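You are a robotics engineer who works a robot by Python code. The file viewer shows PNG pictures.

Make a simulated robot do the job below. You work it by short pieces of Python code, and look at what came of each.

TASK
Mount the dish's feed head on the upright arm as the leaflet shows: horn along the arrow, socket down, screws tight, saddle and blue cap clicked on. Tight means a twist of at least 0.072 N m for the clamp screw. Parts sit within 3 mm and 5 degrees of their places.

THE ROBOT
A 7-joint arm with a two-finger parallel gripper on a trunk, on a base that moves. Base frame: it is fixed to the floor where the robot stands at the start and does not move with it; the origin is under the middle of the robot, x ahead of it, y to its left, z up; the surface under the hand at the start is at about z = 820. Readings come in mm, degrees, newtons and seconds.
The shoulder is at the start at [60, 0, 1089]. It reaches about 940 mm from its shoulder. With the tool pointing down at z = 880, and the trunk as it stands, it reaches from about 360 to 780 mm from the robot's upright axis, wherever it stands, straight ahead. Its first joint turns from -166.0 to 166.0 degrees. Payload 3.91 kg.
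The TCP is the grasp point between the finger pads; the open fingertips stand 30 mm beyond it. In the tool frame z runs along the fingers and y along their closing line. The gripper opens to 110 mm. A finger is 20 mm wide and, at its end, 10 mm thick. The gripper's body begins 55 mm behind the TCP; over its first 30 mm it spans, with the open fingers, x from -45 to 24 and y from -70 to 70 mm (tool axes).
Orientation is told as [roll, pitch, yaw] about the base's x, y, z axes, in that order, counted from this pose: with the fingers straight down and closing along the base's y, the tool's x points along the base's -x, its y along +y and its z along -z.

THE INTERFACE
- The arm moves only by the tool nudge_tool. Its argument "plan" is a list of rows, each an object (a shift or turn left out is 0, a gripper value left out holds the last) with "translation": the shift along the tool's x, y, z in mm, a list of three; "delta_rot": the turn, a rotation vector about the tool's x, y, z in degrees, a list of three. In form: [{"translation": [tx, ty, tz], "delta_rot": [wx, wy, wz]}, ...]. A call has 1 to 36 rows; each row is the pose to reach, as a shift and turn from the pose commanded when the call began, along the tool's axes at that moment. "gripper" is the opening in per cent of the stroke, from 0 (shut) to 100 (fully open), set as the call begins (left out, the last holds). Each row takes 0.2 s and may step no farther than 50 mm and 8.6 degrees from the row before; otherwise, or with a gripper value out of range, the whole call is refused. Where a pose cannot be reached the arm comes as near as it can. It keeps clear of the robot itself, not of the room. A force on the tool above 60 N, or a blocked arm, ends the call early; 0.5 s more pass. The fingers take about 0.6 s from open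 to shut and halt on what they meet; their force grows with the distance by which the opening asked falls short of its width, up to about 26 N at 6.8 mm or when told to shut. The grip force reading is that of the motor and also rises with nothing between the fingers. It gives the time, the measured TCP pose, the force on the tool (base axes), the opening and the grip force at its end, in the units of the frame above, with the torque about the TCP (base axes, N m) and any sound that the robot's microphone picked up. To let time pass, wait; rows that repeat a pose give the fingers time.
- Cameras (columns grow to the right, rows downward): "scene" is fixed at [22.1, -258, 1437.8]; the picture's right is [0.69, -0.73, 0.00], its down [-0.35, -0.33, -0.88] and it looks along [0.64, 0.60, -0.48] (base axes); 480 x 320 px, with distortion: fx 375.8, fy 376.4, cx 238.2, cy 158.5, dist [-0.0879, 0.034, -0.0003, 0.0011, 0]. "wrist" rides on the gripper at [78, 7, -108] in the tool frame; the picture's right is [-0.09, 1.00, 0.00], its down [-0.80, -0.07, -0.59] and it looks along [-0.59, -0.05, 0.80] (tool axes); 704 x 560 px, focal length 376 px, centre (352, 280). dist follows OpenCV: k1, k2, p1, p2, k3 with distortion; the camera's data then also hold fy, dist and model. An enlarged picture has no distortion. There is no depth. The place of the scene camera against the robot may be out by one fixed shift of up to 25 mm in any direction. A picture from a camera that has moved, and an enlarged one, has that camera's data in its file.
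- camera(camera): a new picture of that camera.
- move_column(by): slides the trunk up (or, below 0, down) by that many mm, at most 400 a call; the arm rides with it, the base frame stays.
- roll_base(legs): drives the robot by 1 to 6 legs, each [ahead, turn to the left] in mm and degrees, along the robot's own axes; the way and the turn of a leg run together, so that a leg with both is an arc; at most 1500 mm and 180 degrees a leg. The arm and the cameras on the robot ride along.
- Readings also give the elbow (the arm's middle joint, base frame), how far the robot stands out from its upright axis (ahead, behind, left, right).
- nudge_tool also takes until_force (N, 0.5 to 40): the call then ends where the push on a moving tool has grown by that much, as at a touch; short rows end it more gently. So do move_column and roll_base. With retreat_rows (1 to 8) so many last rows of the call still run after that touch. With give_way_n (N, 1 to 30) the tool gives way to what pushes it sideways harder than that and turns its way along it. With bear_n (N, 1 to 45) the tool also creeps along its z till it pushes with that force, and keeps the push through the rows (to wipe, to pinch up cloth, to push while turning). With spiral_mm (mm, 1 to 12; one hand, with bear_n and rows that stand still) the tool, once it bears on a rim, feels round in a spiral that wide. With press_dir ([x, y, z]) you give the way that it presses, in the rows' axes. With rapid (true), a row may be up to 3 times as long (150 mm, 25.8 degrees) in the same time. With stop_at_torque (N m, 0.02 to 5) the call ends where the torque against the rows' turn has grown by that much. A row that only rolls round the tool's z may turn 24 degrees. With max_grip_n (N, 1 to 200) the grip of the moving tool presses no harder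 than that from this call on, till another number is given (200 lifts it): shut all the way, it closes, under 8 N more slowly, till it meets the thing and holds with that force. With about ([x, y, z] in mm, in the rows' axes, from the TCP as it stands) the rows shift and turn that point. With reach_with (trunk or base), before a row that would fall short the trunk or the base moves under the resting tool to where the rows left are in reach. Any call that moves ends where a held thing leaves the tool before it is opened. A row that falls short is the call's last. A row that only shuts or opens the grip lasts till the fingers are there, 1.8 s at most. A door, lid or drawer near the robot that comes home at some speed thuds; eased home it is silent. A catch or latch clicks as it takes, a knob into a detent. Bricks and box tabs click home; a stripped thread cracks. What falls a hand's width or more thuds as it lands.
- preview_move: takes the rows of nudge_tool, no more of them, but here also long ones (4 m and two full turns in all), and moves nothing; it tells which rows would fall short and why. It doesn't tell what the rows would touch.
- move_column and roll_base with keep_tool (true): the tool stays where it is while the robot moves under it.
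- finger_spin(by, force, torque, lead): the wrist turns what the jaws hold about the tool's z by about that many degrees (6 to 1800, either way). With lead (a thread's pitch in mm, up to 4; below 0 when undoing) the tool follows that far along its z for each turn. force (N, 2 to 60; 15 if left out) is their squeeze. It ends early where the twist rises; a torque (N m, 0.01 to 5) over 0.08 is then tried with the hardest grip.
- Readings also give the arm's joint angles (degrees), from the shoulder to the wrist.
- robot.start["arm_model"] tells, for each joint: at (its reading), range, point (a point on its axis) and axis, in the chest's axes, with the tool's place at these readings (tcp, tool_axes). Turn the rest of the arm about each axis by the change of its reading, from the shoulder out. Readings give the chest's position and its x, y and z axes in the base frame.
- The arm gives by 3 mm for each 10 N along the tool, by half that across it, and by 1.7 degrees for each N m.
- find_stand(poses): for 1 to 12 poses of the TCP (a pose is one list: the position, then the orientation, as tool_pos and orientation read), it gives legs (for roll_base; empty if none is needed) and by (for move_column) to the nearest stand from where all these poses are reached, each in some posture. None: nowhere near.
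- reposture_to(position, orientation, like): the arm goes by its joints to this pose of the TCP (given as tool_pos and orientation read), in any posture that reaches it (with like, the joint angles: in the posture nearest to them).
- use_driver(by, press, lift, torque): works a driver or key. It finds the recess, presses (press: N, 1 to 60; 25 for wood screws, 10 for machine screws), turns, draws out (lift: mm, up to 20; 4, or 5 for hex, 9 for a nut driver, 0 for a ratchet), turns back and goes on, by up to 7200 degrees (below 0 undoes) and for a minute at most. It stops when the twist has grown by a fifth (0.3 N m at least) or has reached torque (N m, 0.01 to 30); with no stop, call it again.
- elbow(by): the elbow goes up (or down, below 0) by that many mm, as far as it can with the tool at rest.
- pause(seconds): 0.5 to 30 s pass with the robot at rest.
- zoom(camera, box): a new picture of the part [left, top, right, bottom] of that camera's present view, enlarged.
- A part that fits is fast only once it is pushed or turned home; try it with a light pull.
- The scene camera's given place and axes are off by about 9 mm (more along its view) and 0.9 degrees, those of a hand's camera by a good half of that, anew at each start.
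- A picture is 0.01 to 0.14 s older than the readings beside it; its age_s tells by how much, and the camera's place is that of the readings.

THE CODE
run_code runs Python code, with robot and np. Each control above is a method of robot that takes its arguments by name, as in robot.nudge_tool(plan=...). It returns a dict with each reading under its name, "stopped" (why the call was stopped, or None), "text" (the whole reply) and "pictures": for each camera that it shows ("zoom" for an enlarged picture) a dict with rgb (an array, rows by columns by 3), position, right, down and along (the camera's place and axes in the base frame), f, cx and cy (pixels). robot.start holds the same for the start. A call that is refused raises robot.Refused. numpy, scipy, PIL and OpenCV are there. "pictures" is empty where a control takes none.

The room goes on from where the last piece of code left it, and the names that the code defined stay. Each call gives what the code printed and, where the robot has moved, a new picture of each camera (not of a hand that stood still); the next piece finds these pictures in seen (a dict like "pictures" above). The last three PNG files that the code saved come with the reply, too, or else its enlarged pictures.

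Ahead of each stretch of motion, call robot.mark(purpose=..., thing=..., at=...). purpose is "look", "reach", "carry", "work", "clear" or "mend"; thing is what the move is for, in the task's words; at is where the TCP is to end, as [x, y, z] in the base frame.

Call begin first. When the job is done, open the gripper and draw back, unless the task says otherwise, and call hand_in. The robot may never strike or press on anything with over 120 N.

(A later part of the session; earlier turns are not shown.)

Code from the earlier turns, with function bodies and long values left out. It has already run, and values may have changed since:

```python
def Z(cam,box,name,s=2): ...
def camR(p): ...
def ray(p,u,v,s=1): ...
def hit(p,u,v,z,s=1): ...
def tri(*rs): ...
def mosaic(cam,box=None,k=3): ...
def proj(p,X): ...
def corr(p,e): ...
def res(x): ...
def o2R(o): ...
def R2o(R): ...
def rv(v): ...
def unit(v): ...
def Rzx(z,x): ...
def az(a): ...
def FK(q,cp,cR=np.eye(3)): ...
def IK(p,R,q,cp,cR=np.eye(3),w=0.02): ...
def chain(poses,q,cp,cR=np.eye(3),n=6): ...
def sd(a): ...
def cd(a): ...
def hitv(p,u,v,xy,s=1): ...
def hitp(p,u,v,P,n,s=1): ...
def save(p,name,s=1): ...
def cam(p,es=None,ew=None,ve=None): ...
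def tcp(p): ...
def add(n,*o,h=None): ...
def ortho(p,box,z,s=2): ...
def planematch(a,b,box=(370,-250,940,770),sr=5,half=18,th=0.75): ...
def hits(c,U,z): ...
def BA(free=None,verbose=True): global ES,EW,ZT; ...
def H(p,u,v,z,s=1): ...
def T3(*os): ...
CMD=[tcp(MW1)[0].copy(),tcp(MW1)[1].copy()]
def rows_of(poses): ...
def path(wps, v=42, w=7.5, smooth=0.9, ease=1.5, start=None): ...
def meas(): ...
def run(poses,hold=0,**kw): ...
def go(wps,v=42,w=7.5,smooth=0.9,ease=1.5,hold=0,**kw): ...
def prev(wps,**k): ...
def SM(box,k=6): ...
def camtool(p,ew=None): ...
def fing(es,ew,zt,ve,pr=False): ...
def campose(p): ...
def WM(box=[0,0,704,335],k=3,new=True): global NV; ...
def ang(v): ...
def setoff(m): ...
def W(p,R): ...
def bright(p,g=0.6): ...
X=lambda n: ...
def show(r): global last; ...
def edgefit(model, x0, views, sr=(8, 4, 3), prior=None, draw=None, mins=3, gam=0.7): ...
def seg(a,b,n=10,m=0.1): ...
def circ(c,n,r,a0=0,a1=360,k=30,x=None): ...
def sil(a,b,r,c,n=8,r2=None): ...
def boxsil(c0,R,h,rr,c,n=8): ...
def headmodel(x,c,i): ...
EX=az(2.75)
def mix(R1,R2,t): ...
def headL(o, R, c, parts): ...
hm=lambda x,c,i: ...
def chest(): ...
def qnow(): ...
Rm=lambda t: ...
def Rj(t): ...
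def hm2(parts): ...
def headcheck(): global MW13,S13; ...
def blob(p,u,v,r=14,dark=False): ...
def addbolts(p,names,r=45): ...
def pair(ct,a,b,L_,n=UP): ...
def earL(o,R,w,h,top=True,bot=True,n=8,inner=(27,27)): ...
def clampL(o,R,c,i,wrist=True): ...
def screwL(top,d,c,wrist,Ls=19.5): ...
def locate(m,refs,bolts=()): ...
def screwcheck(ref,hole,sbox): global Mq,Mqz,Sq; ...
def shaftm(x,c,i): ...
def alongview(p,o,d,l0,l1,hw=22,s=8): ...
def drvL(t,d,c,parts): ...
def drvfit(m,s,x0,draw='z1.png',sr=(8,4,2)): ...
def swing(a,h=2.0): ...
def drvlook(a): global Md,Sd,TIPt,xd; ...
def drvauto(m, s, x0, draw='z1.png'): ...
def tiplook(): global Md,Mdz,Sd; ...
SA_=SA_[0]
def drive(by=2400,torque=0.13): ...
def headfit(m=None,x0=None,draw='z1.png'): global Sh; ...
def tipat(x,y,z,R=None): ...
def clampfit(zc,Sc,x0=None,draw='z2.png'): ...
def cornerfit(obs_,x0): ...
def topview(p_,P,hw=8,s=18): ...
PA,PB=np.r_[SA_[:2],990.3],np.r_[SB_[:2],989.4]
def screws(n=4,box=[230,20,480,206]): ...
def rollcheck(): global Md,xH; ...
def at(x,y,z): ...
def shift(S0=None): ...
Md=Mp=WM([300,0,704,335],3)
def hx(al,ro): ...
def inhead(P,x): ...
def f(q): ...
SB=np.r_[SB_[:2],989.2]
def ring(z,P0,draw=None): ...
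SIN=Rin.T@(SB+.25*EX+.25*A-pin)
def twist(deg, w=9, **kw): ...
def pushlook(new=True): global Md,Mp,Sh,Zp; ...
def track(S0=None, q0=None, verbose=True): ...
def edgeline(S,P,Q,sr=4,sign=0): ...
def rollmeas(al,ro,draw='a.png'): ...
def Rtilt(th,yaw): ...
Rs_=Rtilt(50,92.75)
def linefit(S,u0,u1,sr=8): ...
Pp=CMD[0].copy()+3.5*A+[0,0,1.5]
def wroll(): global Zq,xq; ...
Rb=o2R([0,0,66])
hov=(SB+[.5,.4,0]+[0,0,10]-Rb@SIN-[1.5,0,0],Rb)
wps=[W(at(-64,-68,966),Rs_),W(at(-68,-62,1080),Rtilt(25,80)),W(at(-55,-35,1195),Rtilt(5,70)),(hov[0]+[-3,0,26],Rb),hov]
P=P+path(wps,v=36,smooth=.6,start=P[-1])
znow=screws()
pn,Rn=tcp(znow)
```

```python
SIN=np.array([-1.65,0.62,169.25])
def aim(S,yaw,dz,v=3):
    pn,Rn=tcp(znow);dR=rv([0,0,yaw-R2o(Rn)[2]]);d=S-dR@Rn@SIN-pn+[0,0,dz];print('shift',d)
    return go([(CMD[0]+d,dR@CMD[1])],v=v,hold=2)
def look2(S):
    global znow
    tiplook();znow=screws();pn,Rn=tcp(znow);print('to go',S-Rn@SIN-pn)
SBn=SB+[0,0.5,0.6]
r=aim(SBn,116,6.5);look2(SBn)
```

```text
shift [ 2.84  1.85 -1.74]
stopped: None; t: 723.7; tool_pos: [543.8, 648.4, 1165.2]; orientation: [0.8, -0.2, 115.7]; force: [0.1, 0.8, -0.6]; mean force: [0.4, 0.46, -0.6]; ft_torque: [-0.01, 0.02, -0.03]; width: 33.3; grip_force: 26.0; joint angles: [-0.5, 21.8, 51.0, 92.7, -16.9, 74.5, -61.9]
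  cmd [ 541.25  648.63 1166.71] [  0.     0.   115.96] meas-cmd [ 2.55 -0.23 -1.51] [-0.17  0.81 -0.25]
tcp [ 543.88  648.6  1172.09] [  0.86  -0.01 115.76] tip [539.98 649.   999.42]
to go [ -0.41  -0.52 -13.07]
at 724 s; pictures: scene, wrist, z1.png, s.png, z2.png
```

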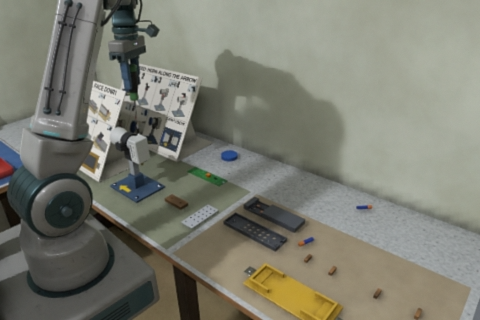

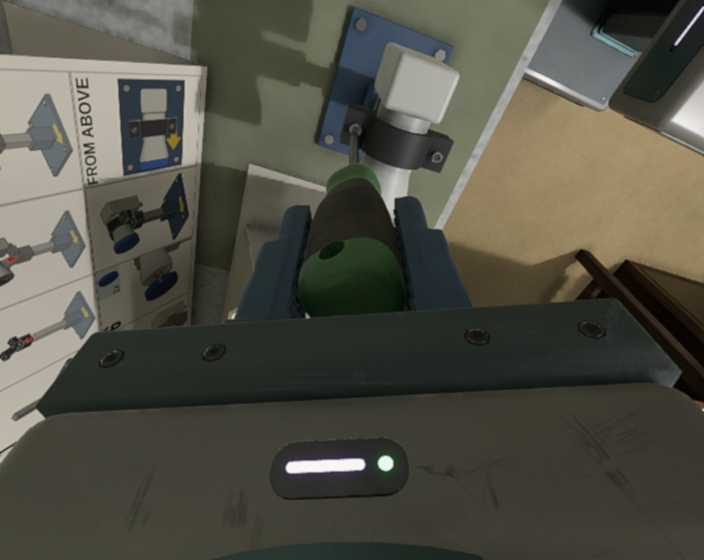

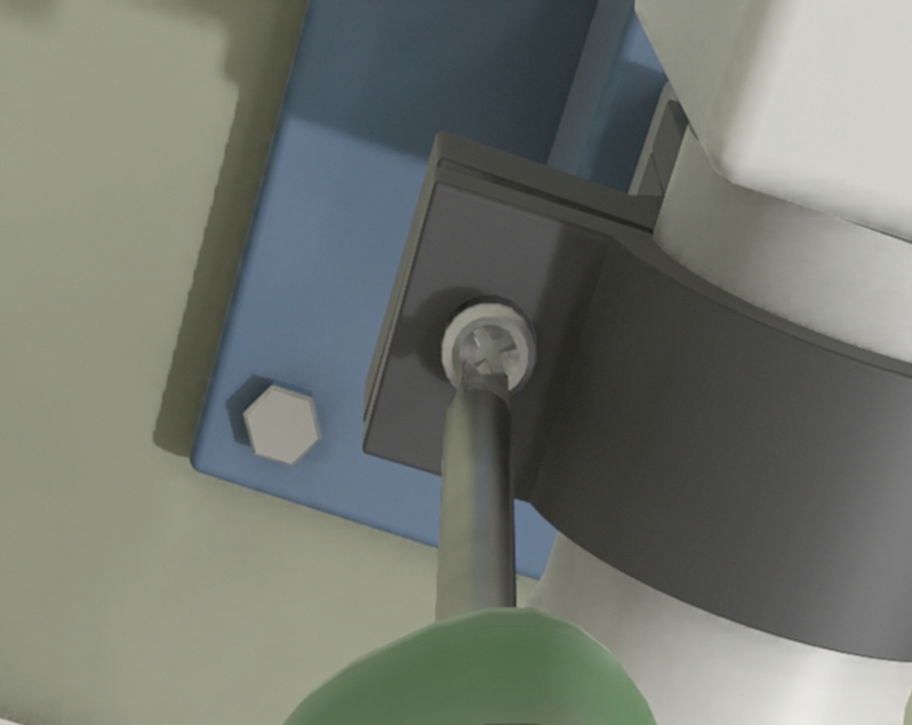

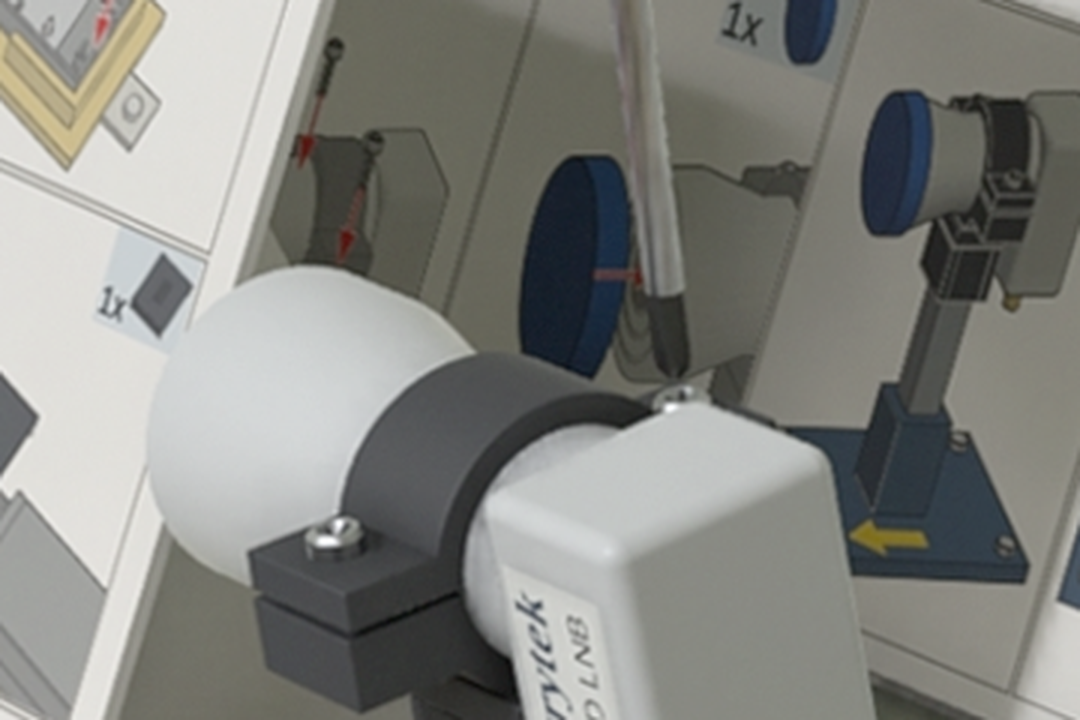

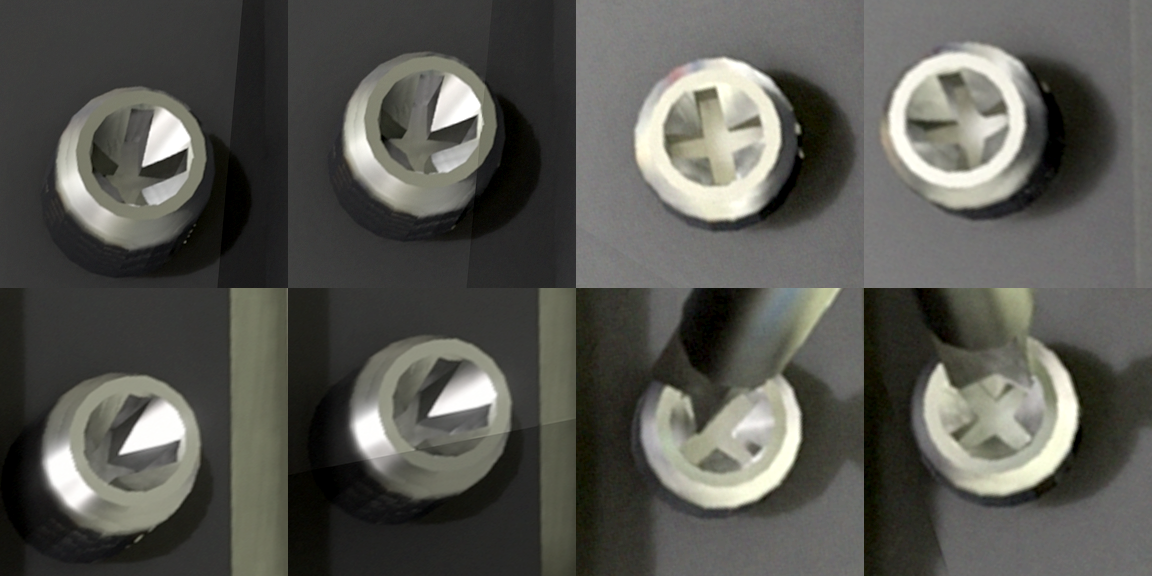

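```python
def togo(u,v,zt):
    p,R=tcp(Mdz);P=hitp(cam(Mdz),u,v,p+R[:,2]*zt,R[:,2],1.3);d=P-(p+R@SIN);print('to go',d);return d
d=togo(489,353,176.2)
dR=rv([0,0,-4]);p1=CMD[0]+[d[0],d[1],0]
P=path([(p1+[0,0,-3],dR@CMD[1])],v=1.5,ease=.5);P+=path([(p1+[0,0,-13],None)],v=1.1,ease=.5,start=P[-1])
robot.mark(purpose='work',thing='clamp screw',at=list(p1+[0,0,-7]))
r=run(P,until_force=5);look2(SBn)
```

```text
to go [-0.54 -1.46 -6.93]
stopped: stopped in row 8: the force on the tool changed by as much as was asked; the commanded pose now lies on the row's line, as far along as the tool got; t: 725.9; tool_pos: [540.7, 644.7, 1160.8]; orientation: [0.5, -0.2, 111.7]; force: [0.5, -0.1, 0.6]; ft_torque: [0.01, -0.01, -0.01]; width: 33.3; grip_force: 26.1; joint angles: [-0.5, 21.0, 50.1, 94.3, -16.3, 72.9, -58.4]
  cmd [ 540.7  644.7 1160.8] [  0.5  -0.2 111.7] meas-cmd [0. 0. 0.] [0. 0. 0.]
tcp [ 541.92  645.48 1163.11] [  0.29  -0.26 111.6 ] tip [539.38 647.51 990.42]
to go [ 0.23  1.02 -4.07]
at 726 s; pictures: scene, wrist, z1.png, s.png, z2.png
```

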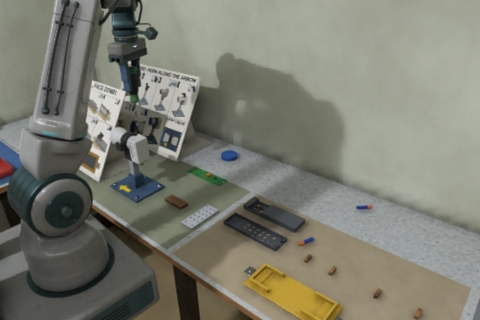

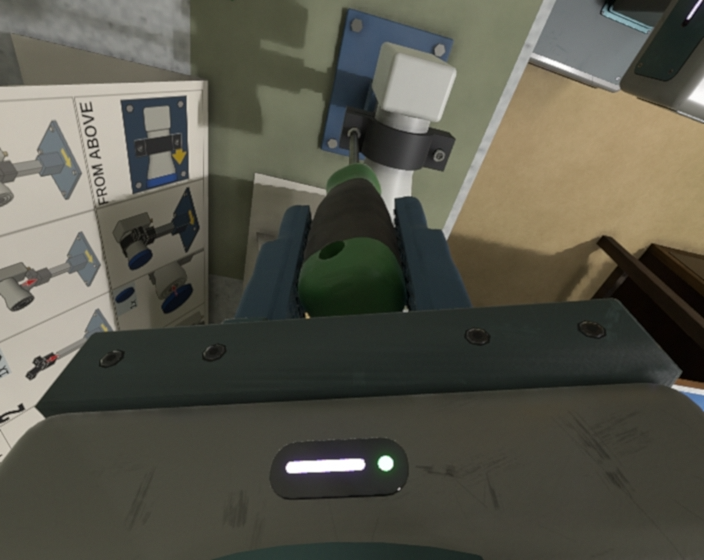

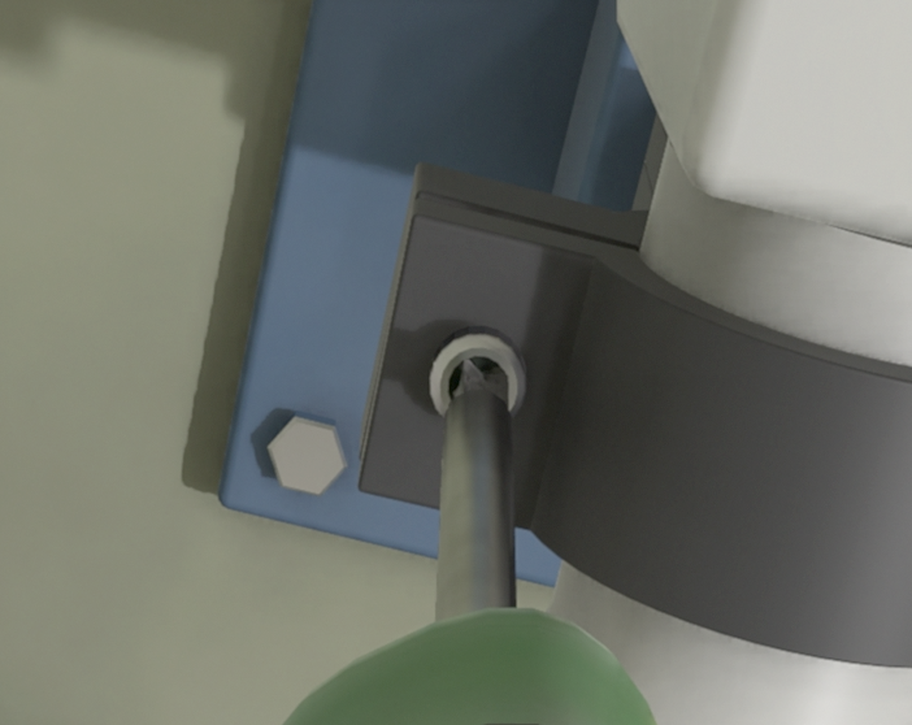

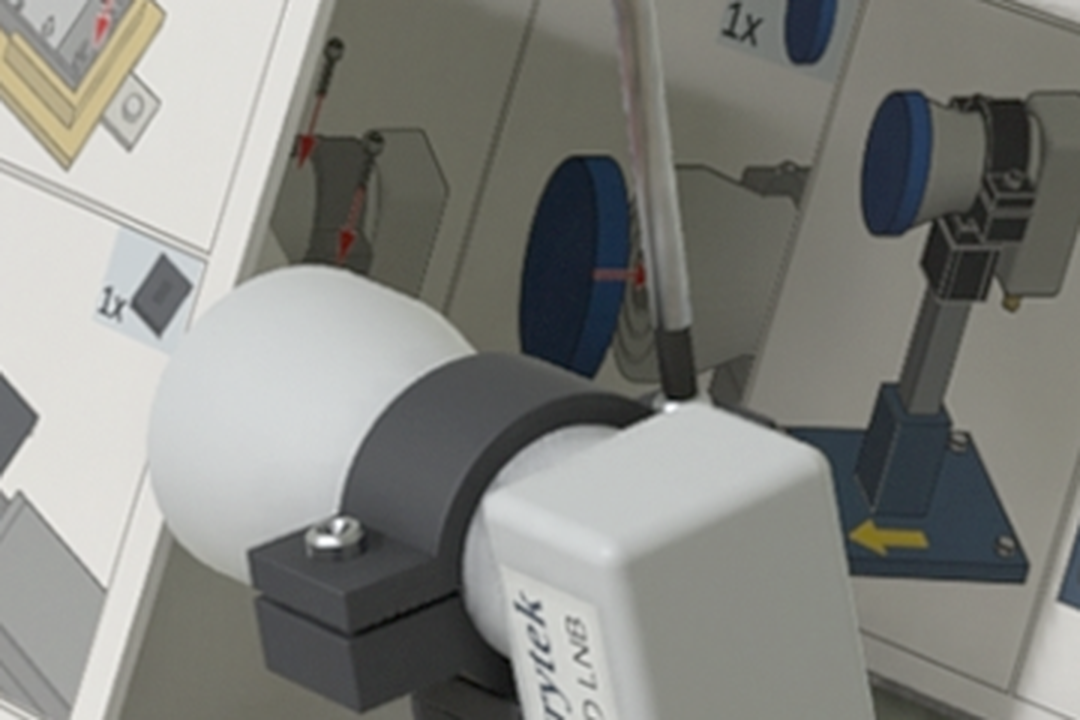

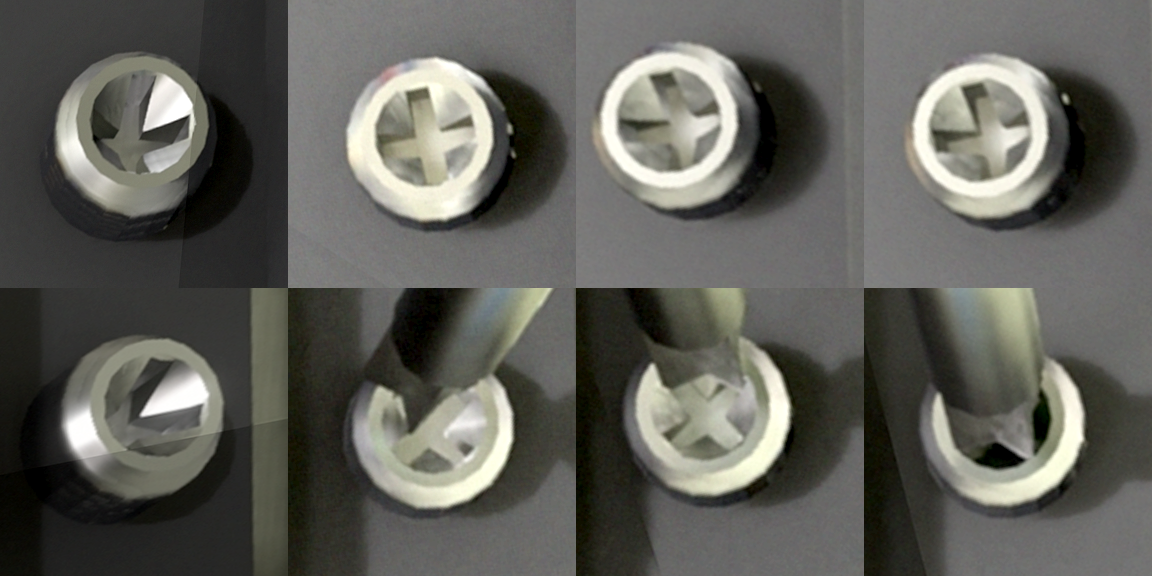

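```python
def tighten(steps,torque=.13,bear=8):
    a=np.cumsum(steps);rows=[{'translation':[0,0,0.7*float(t)/360],'delta_rot':[0,0,float(t)]} for t in a]
    r=show(robot.nudge_tool(plan=rows,about=[float(SIN[0]),float(SIN[1]),0.],bear_n=bear,stop_at_torque=torque));CMD[0],CMD[1]=meas();return r
r=tighten([3,8]+[12]*11+[8,5,3]+[2]*20)
look2(SBn)
```

```text
stopped: stopped in row 28: the torque grew by the amount asked; the commanded pose is now the measured one; t: 733.6; tool_pos: [539.1, 648.8, 1158.4]; orientation: [-0.5, 0.1, -67.2]; force: [0.0, -1.0, -0.3]; ft_torque: [-0.01, -0.02, 0.02]; width: 33.3; grip_force: 26.0; joint angles: [-25.8, 15.9, 17.1, 94.1, -4.6, 71.2, 110.7]
tcp [ 541.88  650.93 1158.37] [ -0.75  -0.03 -67.35] tip [541.27 648.4  985.68]
to go [-1.18 -0.5   0.67]
at 734 s; pictures: scene, wrist, z1.png, s.png, z2.png
```

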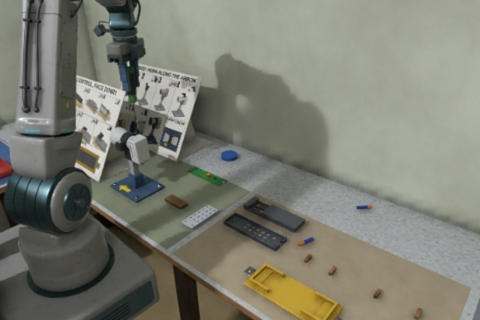

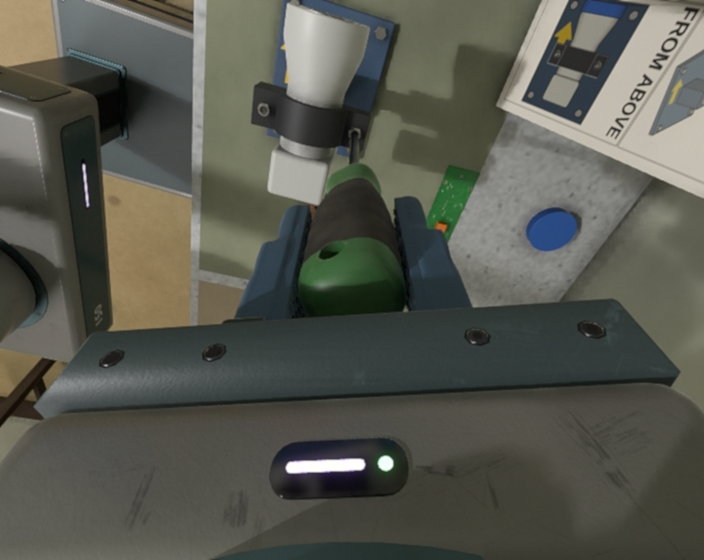

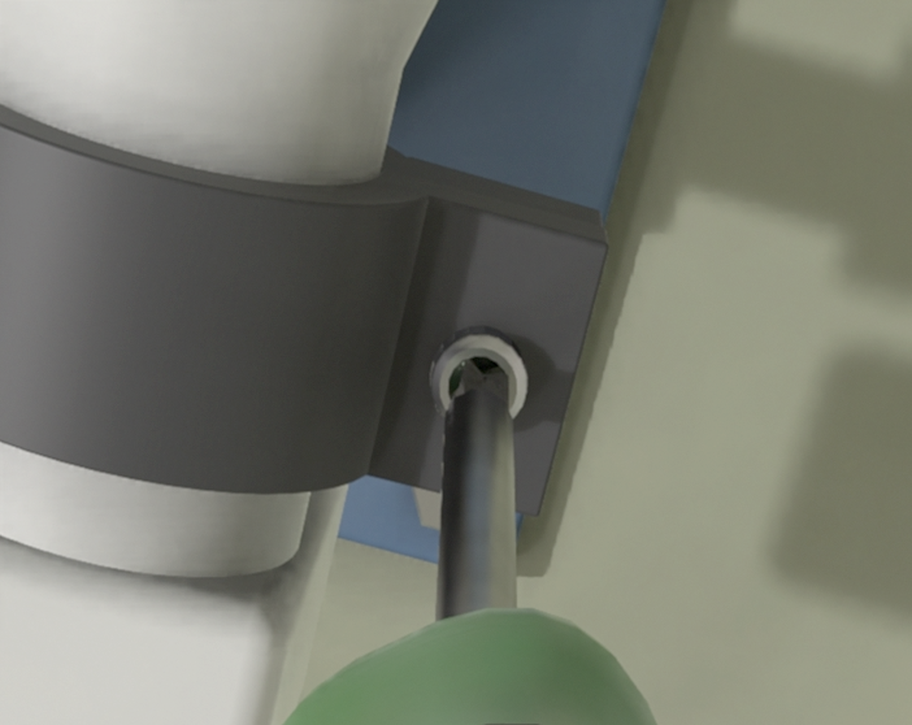

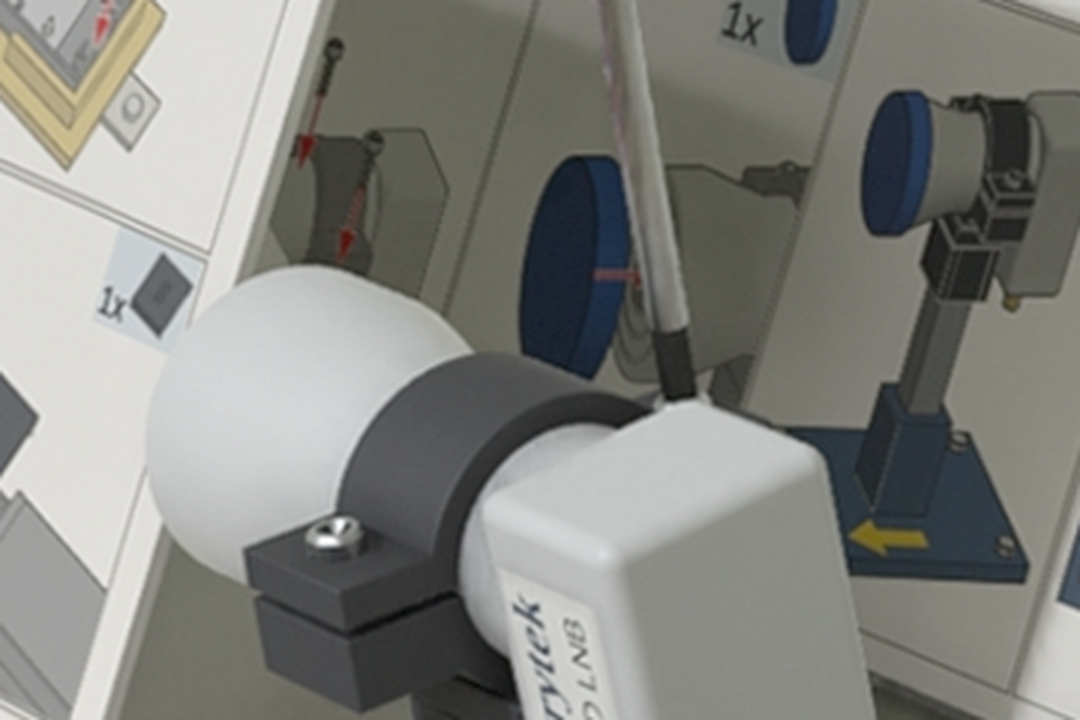

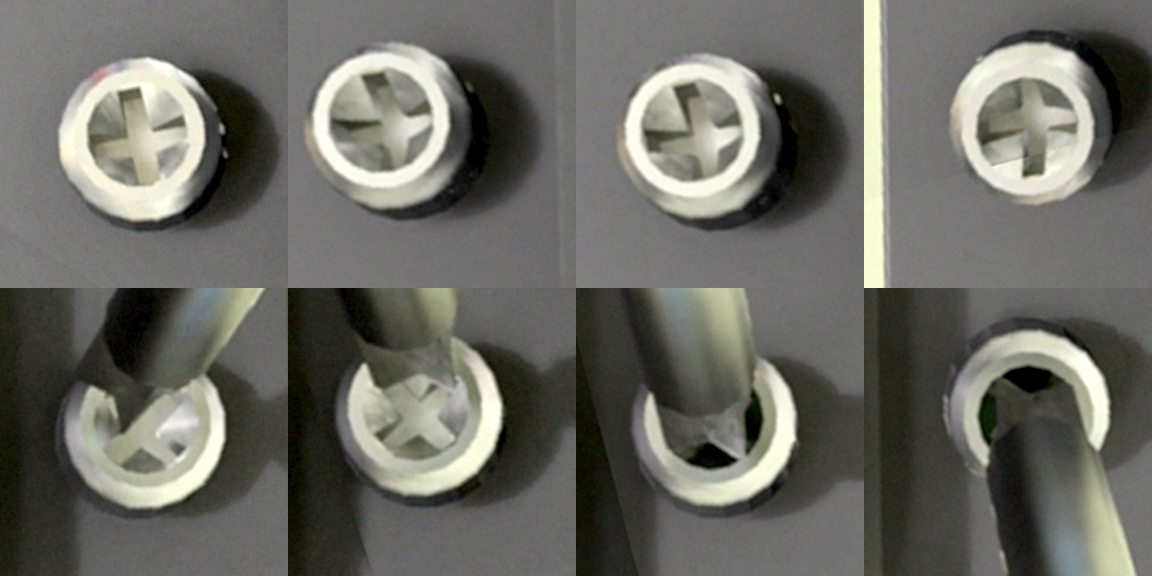

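```python
p0,Rc=meas();CMD[0],CMD[1]=p0,Rc
pn,Rn=tcp(znow);SIN=Rn.T@(hitp(cam(Mdz),479,380,pn+Rn[:,2]*169.25,Rn[:,2],1.3)-pn);print(SIN)
SAn=np.r_[SA_[:2],990.0]+[0,.4,0]
Rb=o2R([0,0,-23]);dS=SAn-(SB+[0,.4,0])
p1=p0+Rc@SIN+dS-Rb@SIN
wps=[(p0+[0,0,10],Rc),(p0+[-3,0,28],mix(Rc,Rb,.25)),(p1+[4,0,27],mix(Rc,Rb,.85)),(p1+[0,0,7.5],Rb)]
P=path(wps[:1],v=6,ease=1)[:-1];P=P+path(wps,v=16,smooth=.5,start=P[-1])
robot.mark(purpose='reach',thing='clamp screw',at=list(wps[-1][0]))
r=run(P,hold=2);look2(SAn)
```

```text
[ -1.08   0.62 169.25]
stopped: None; t: 736.3; tool_pos: [471.4, 645.7, 1166.9]; orientation: [0.0, 0.4, -23.1]; force: [0.5, -0.3, -0.7]; mean force: [0.41, -0.05, -0.9]; ft_torque: [-0.02, 0.01, 0.01]; width: 33.3; grip_force: 26.5; joint angles: [-23.6, 7.8, 23.5, 103.5, -3.0, 69.5, 70.7]
  cmd [ 471.6   644.21 1166.7 ] [  0.   0. -23.] meas-cmd [-0.2   1.49  0.2 ] [ 0.16  0.37 -0.1 ]
tcp [ 473.44  644.42 1168.64] [  0.08   0.47 -23.05] tip [474.39 645.08 995.93]
to go [ 0.61 -0.59 -9.39]
at 736 s; pictures: scene, wrist, z1.png, s.png, z2.png
```

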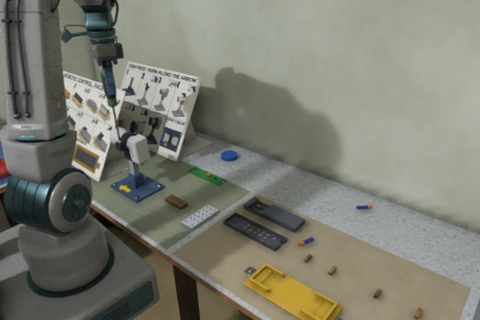

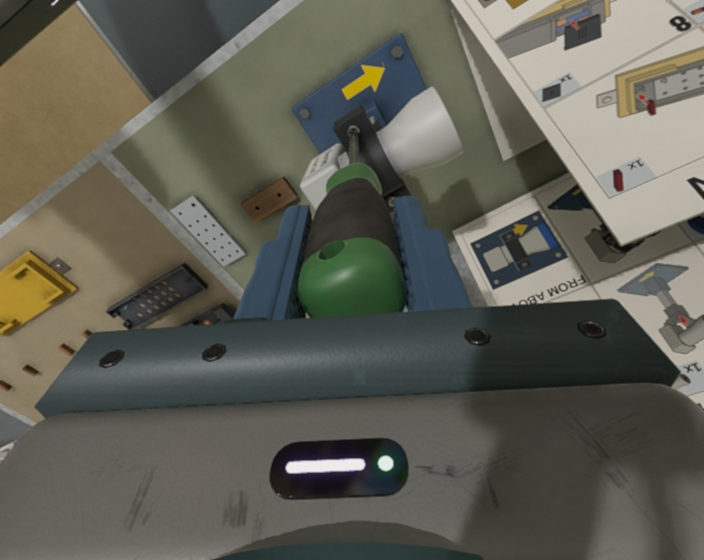

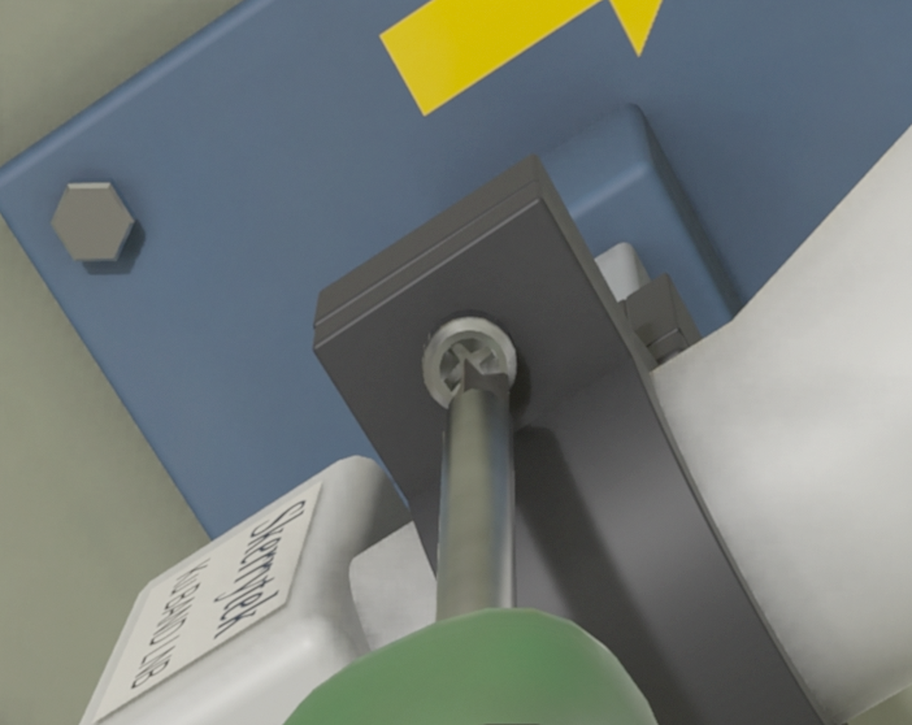

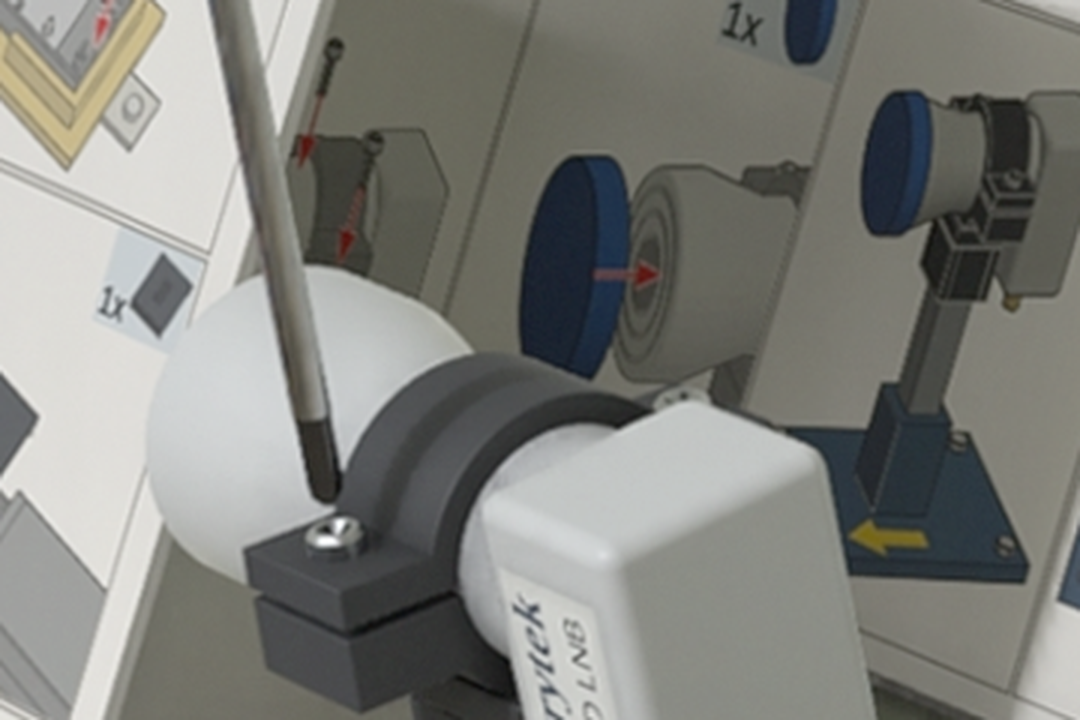

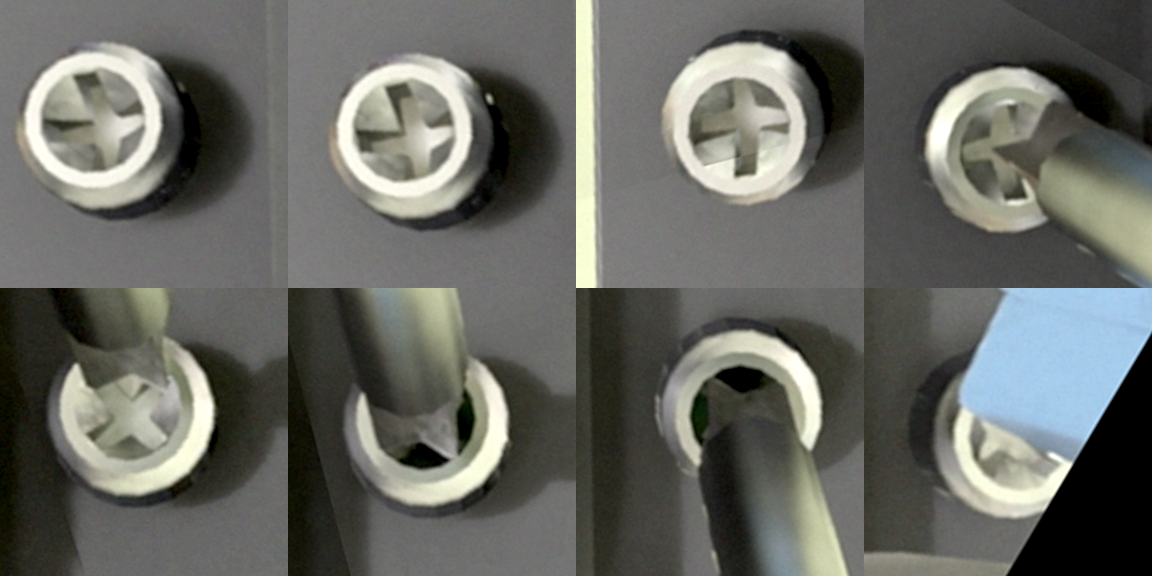

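```python
d=togo(469,363,177.3)
p1=CMD[0]+[d[0],d[1],0]
P=path([(p1+[0,0,-4],None)],v=1.8,ease=.5);P+=path([(p1+[0,0,-14],None)],v=1.0,ease=.5,start=P[-1])
robot.mark(purpose='work',thing='clamp screw',at=list(p1+[0,0,-8]))
r=run(P,until_force=4);look2(SAn)
```

```text
to go [ 0.03 -1.07 -8.06]
stopped: stopped in row 9: the force on the tool changed by as much as was asked; the commanded pose now lies on the row's line, as far along as the tool got; t: 738.6; tool_pos: [471.4, 643.6, 1162.0]; orientation: [0.2, 0.2, -23.1]; force: [-0.3, 0.8, 1.1]; ft_torque: [0.11, 0.08, -0.02]; width: 33.3; grip_force: 26.1; joint angles: [-23.5, 7.6, 23.4, 104.7, -2.9, 68.2, 70.6]
  cmd [ 471.4  643.6 1162. ] [  0.2   0.2 -23.1] meas-cmd [0. 0. 0.] [0. 0. 0.]
tcp [ 472.2   643.15 1162.48] [  0.36   0.29 -23.06] tip [473.98 644.38 989.78]
to go [ 1.03  0.12 -3.24]
at 739 s; pictures: scene, wrist, z1.png, s.png, z2.png
```

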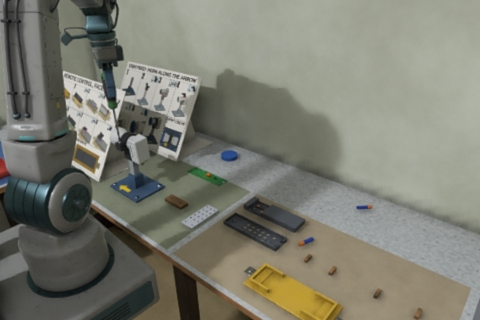

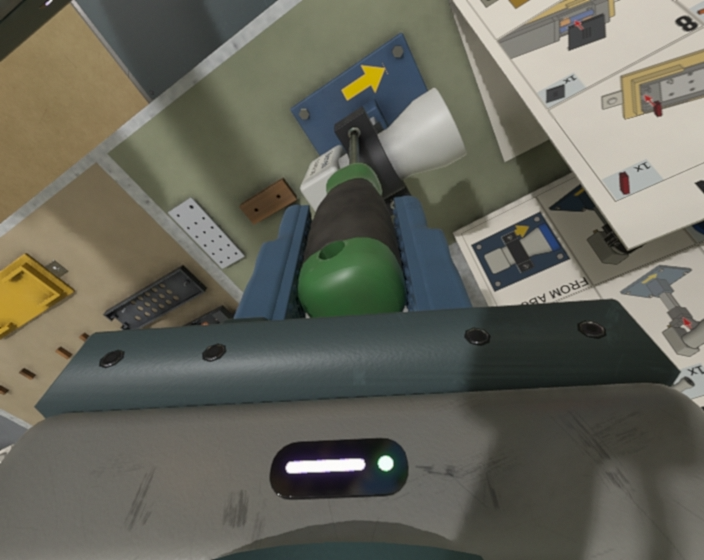

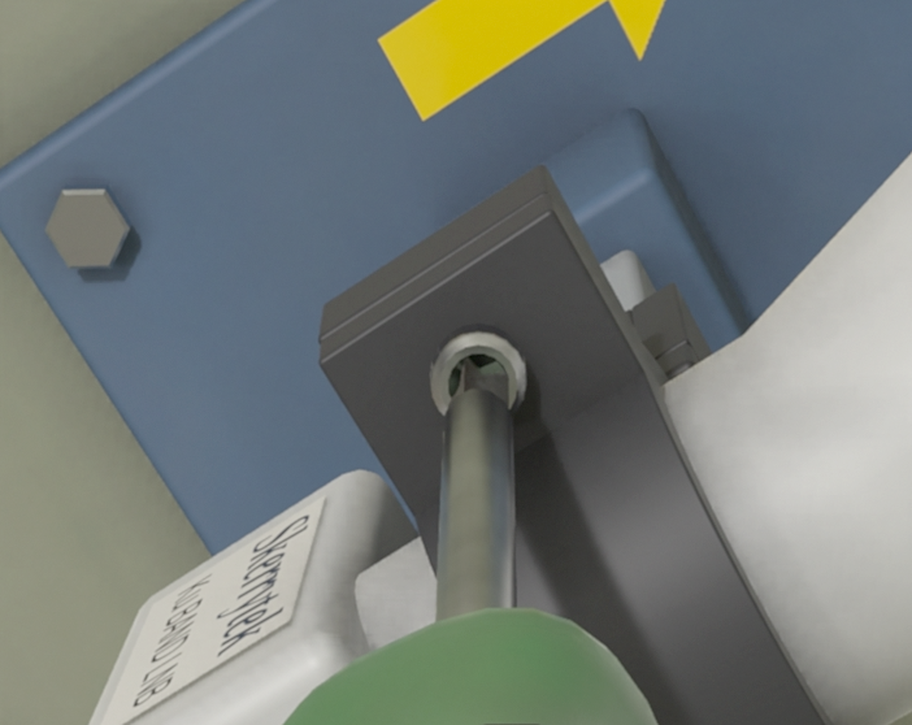

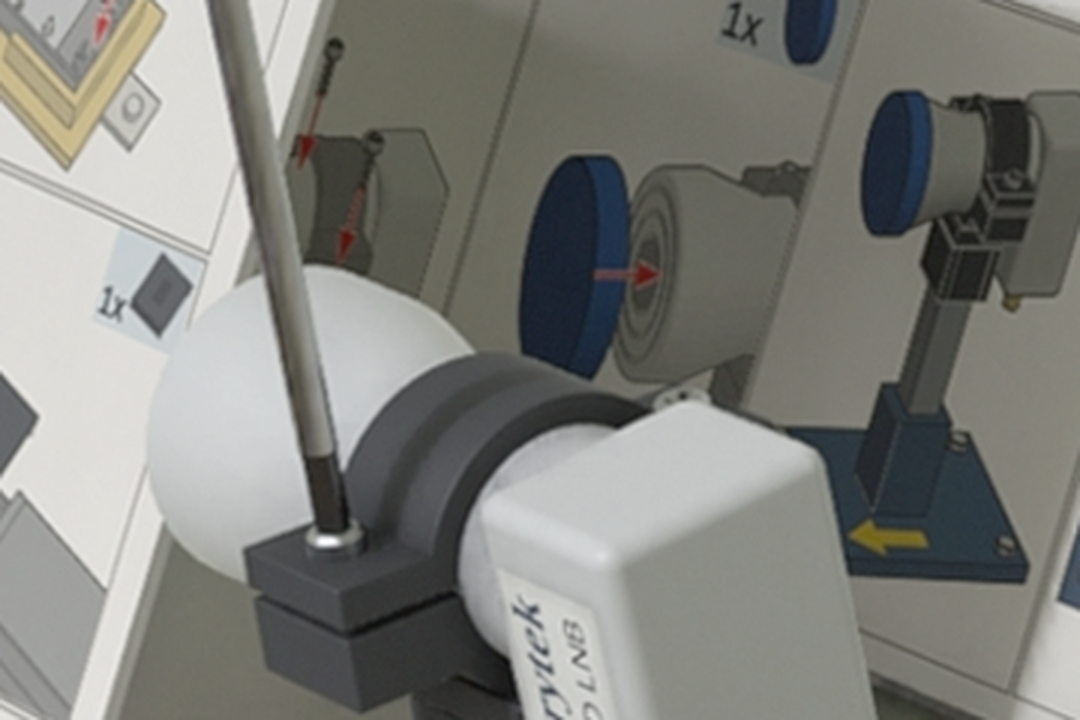

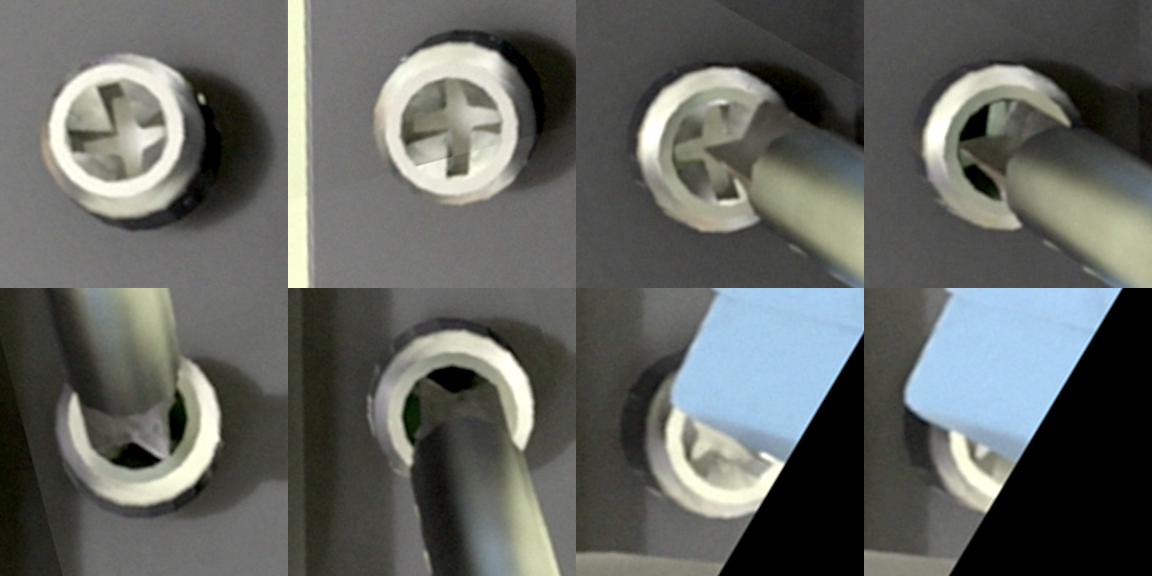

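```python
r=tighten([.3,.5,1]+[2]*33,bear=7)
look2(SAn)
```

```text
stopped: None; t: 746.2; tool_pos: [472.0, 643.5, 1161.6]; orientation: [0.0, 0.3, -90.8]; force: [1.4, 0.1, 5.1]; ft_torque: [-0.06, -0.04, -0.03]; width: 33.3; grip_force: 25.6; joint angles: [-28.8, 7.5, 17.7, 104.6, -2.2, 68.0, 137.6]
tcp [ 473.29  645.15 1160.58] [  0.08   0.3  -90.89] tip [474.26 644.02 987.88]
to go [-0.12 -0.15 -1.25]
at 752 s; pictures: scene, wrist, z1.png, s.png, z2.png
```

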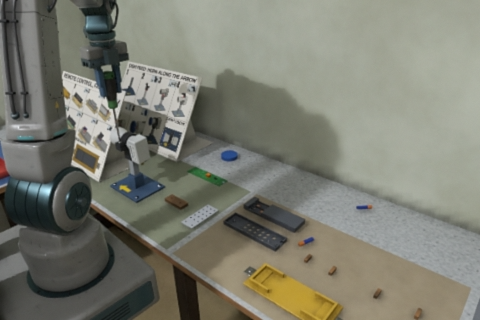

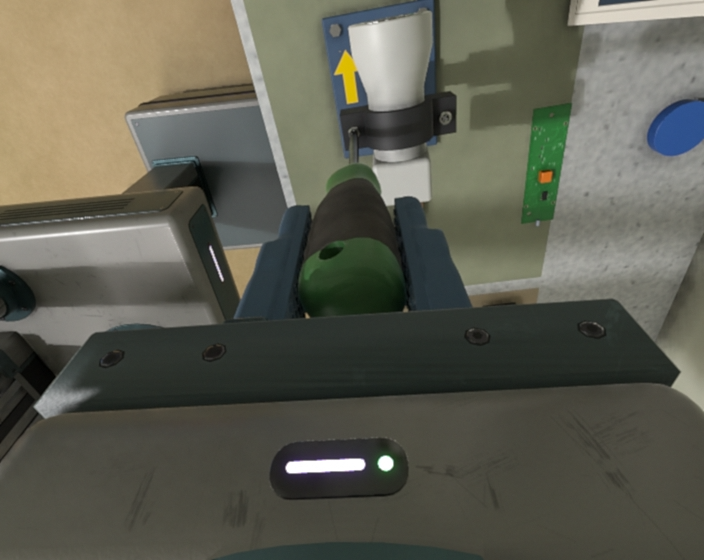

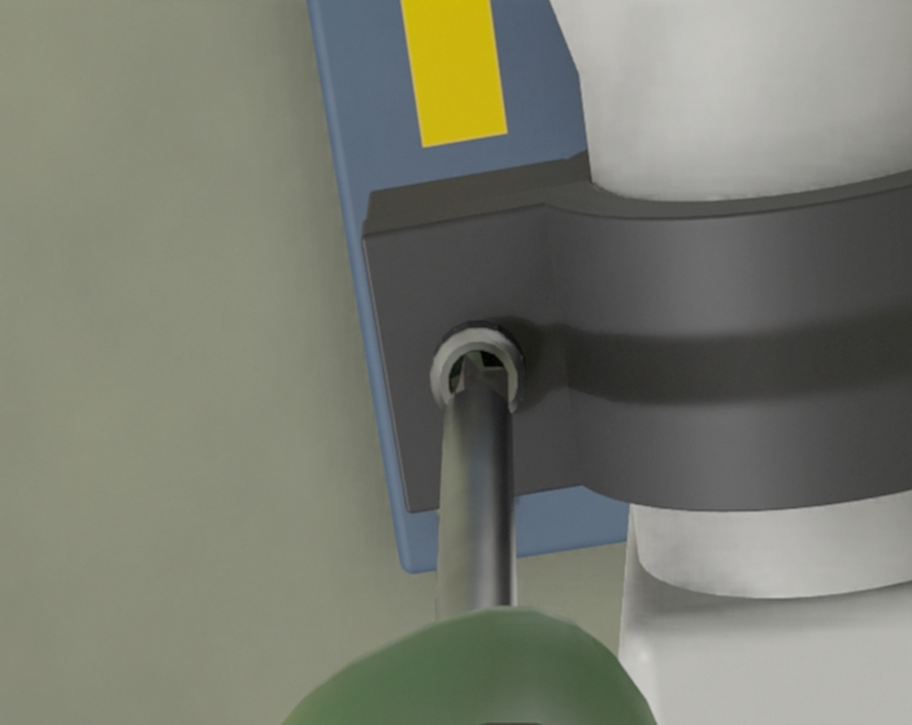

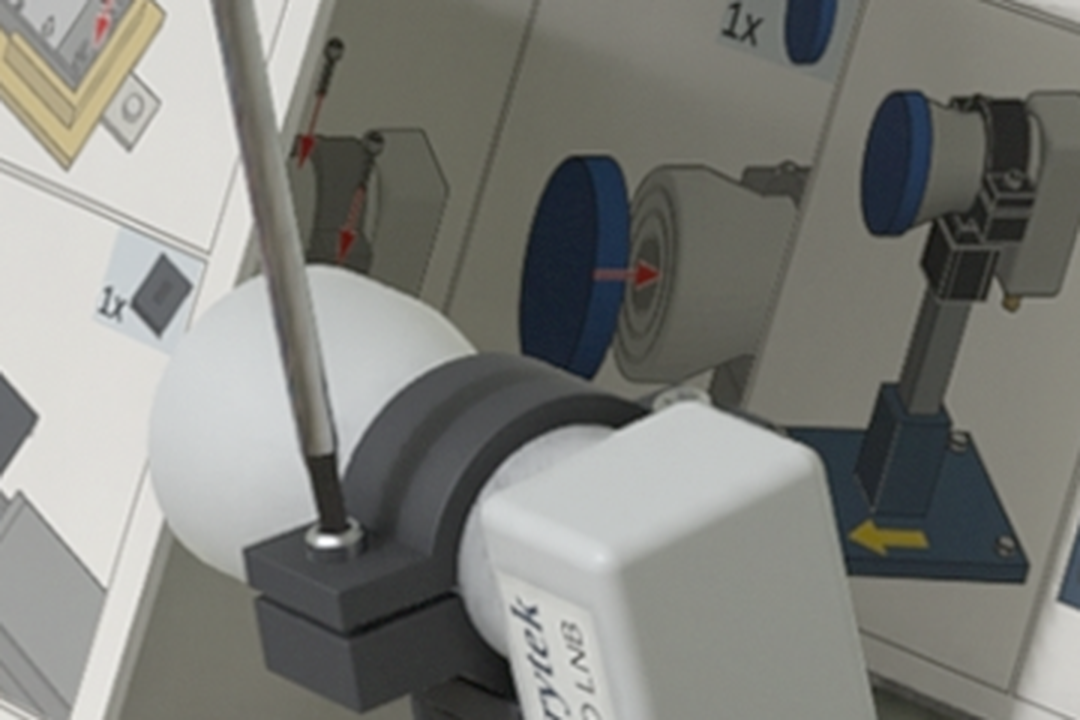

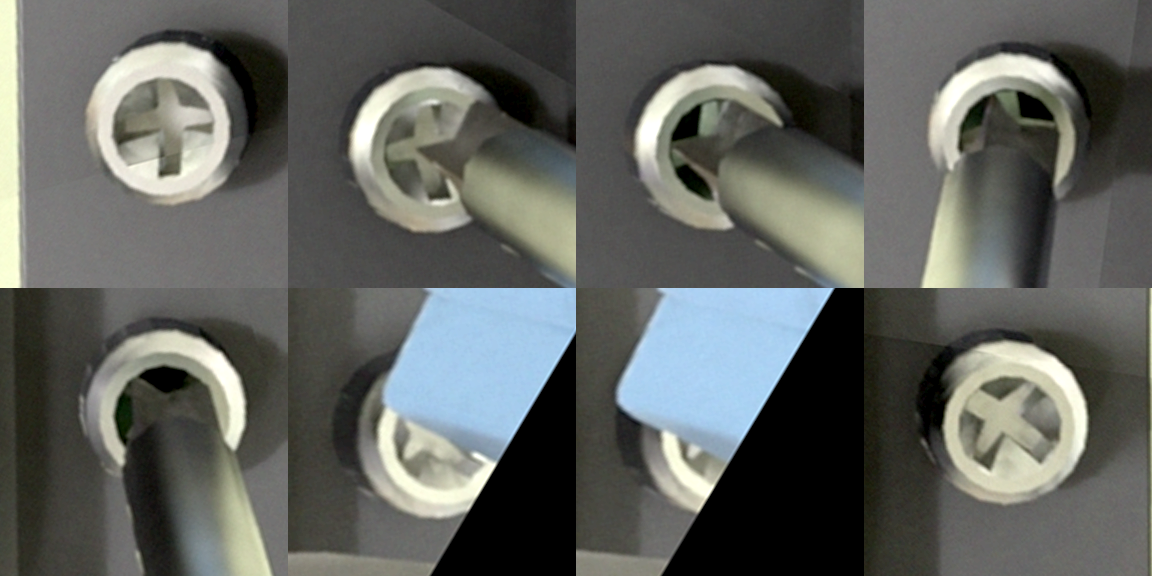

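```python
p0,Rc=meas();CMD[0],CMD[1]=p0-[0,0,1.8],Rc
Rb=o2R([0,0,73]);p1=p0+Rc@SIN-Rb@SIN+[0,0,6]
P=path([(p0+[0,0,7],Rc)],v=5,ease=.5);P=P+path([(p1,Rb)],w=8.4,ease=1,start=P[-1])
robot.mark(purpose='mend',thing='clamp screw',at=list(p1))
r=run(P,hold=2);look2(SAn)
save(np.concatenate([topview(znow,PA,6,45),topview(znow,PB,6,45)],1),'z2.png')
```

```text
stopped: None; t: 757.3; tool_pos: [472.6, 643.0, 1166.1]; orientation: [-0.2, 0.3, 73.1]; force: [-0.3, -0.6, -1.0]; mean force: [-0.18, 0.01, -0.57]; ft_torque: [0.02, -0.02, -0.01]; width: 33.3; grip_force: 26.4; joint angles: [-17.5, 8.0, 30.1, 104.0, -4.5, 69.3, -24.4]
  cmd [ 472.9   642.09 1167.6 ] [ 0.  0. 73.] meas-cmd [-0.3   0.91 -1.5 ] [-0.35 -0.1   0.1 ]
tcp [ 474.75  642.35 1166.82] [-0.01  0.18 73.03] tip [474.5  643.98 994.11]
to go [-0.24  1.68 -7.56]
at 757 s; pictures: scene, wrist, z1.png, s.png, z2.png
```

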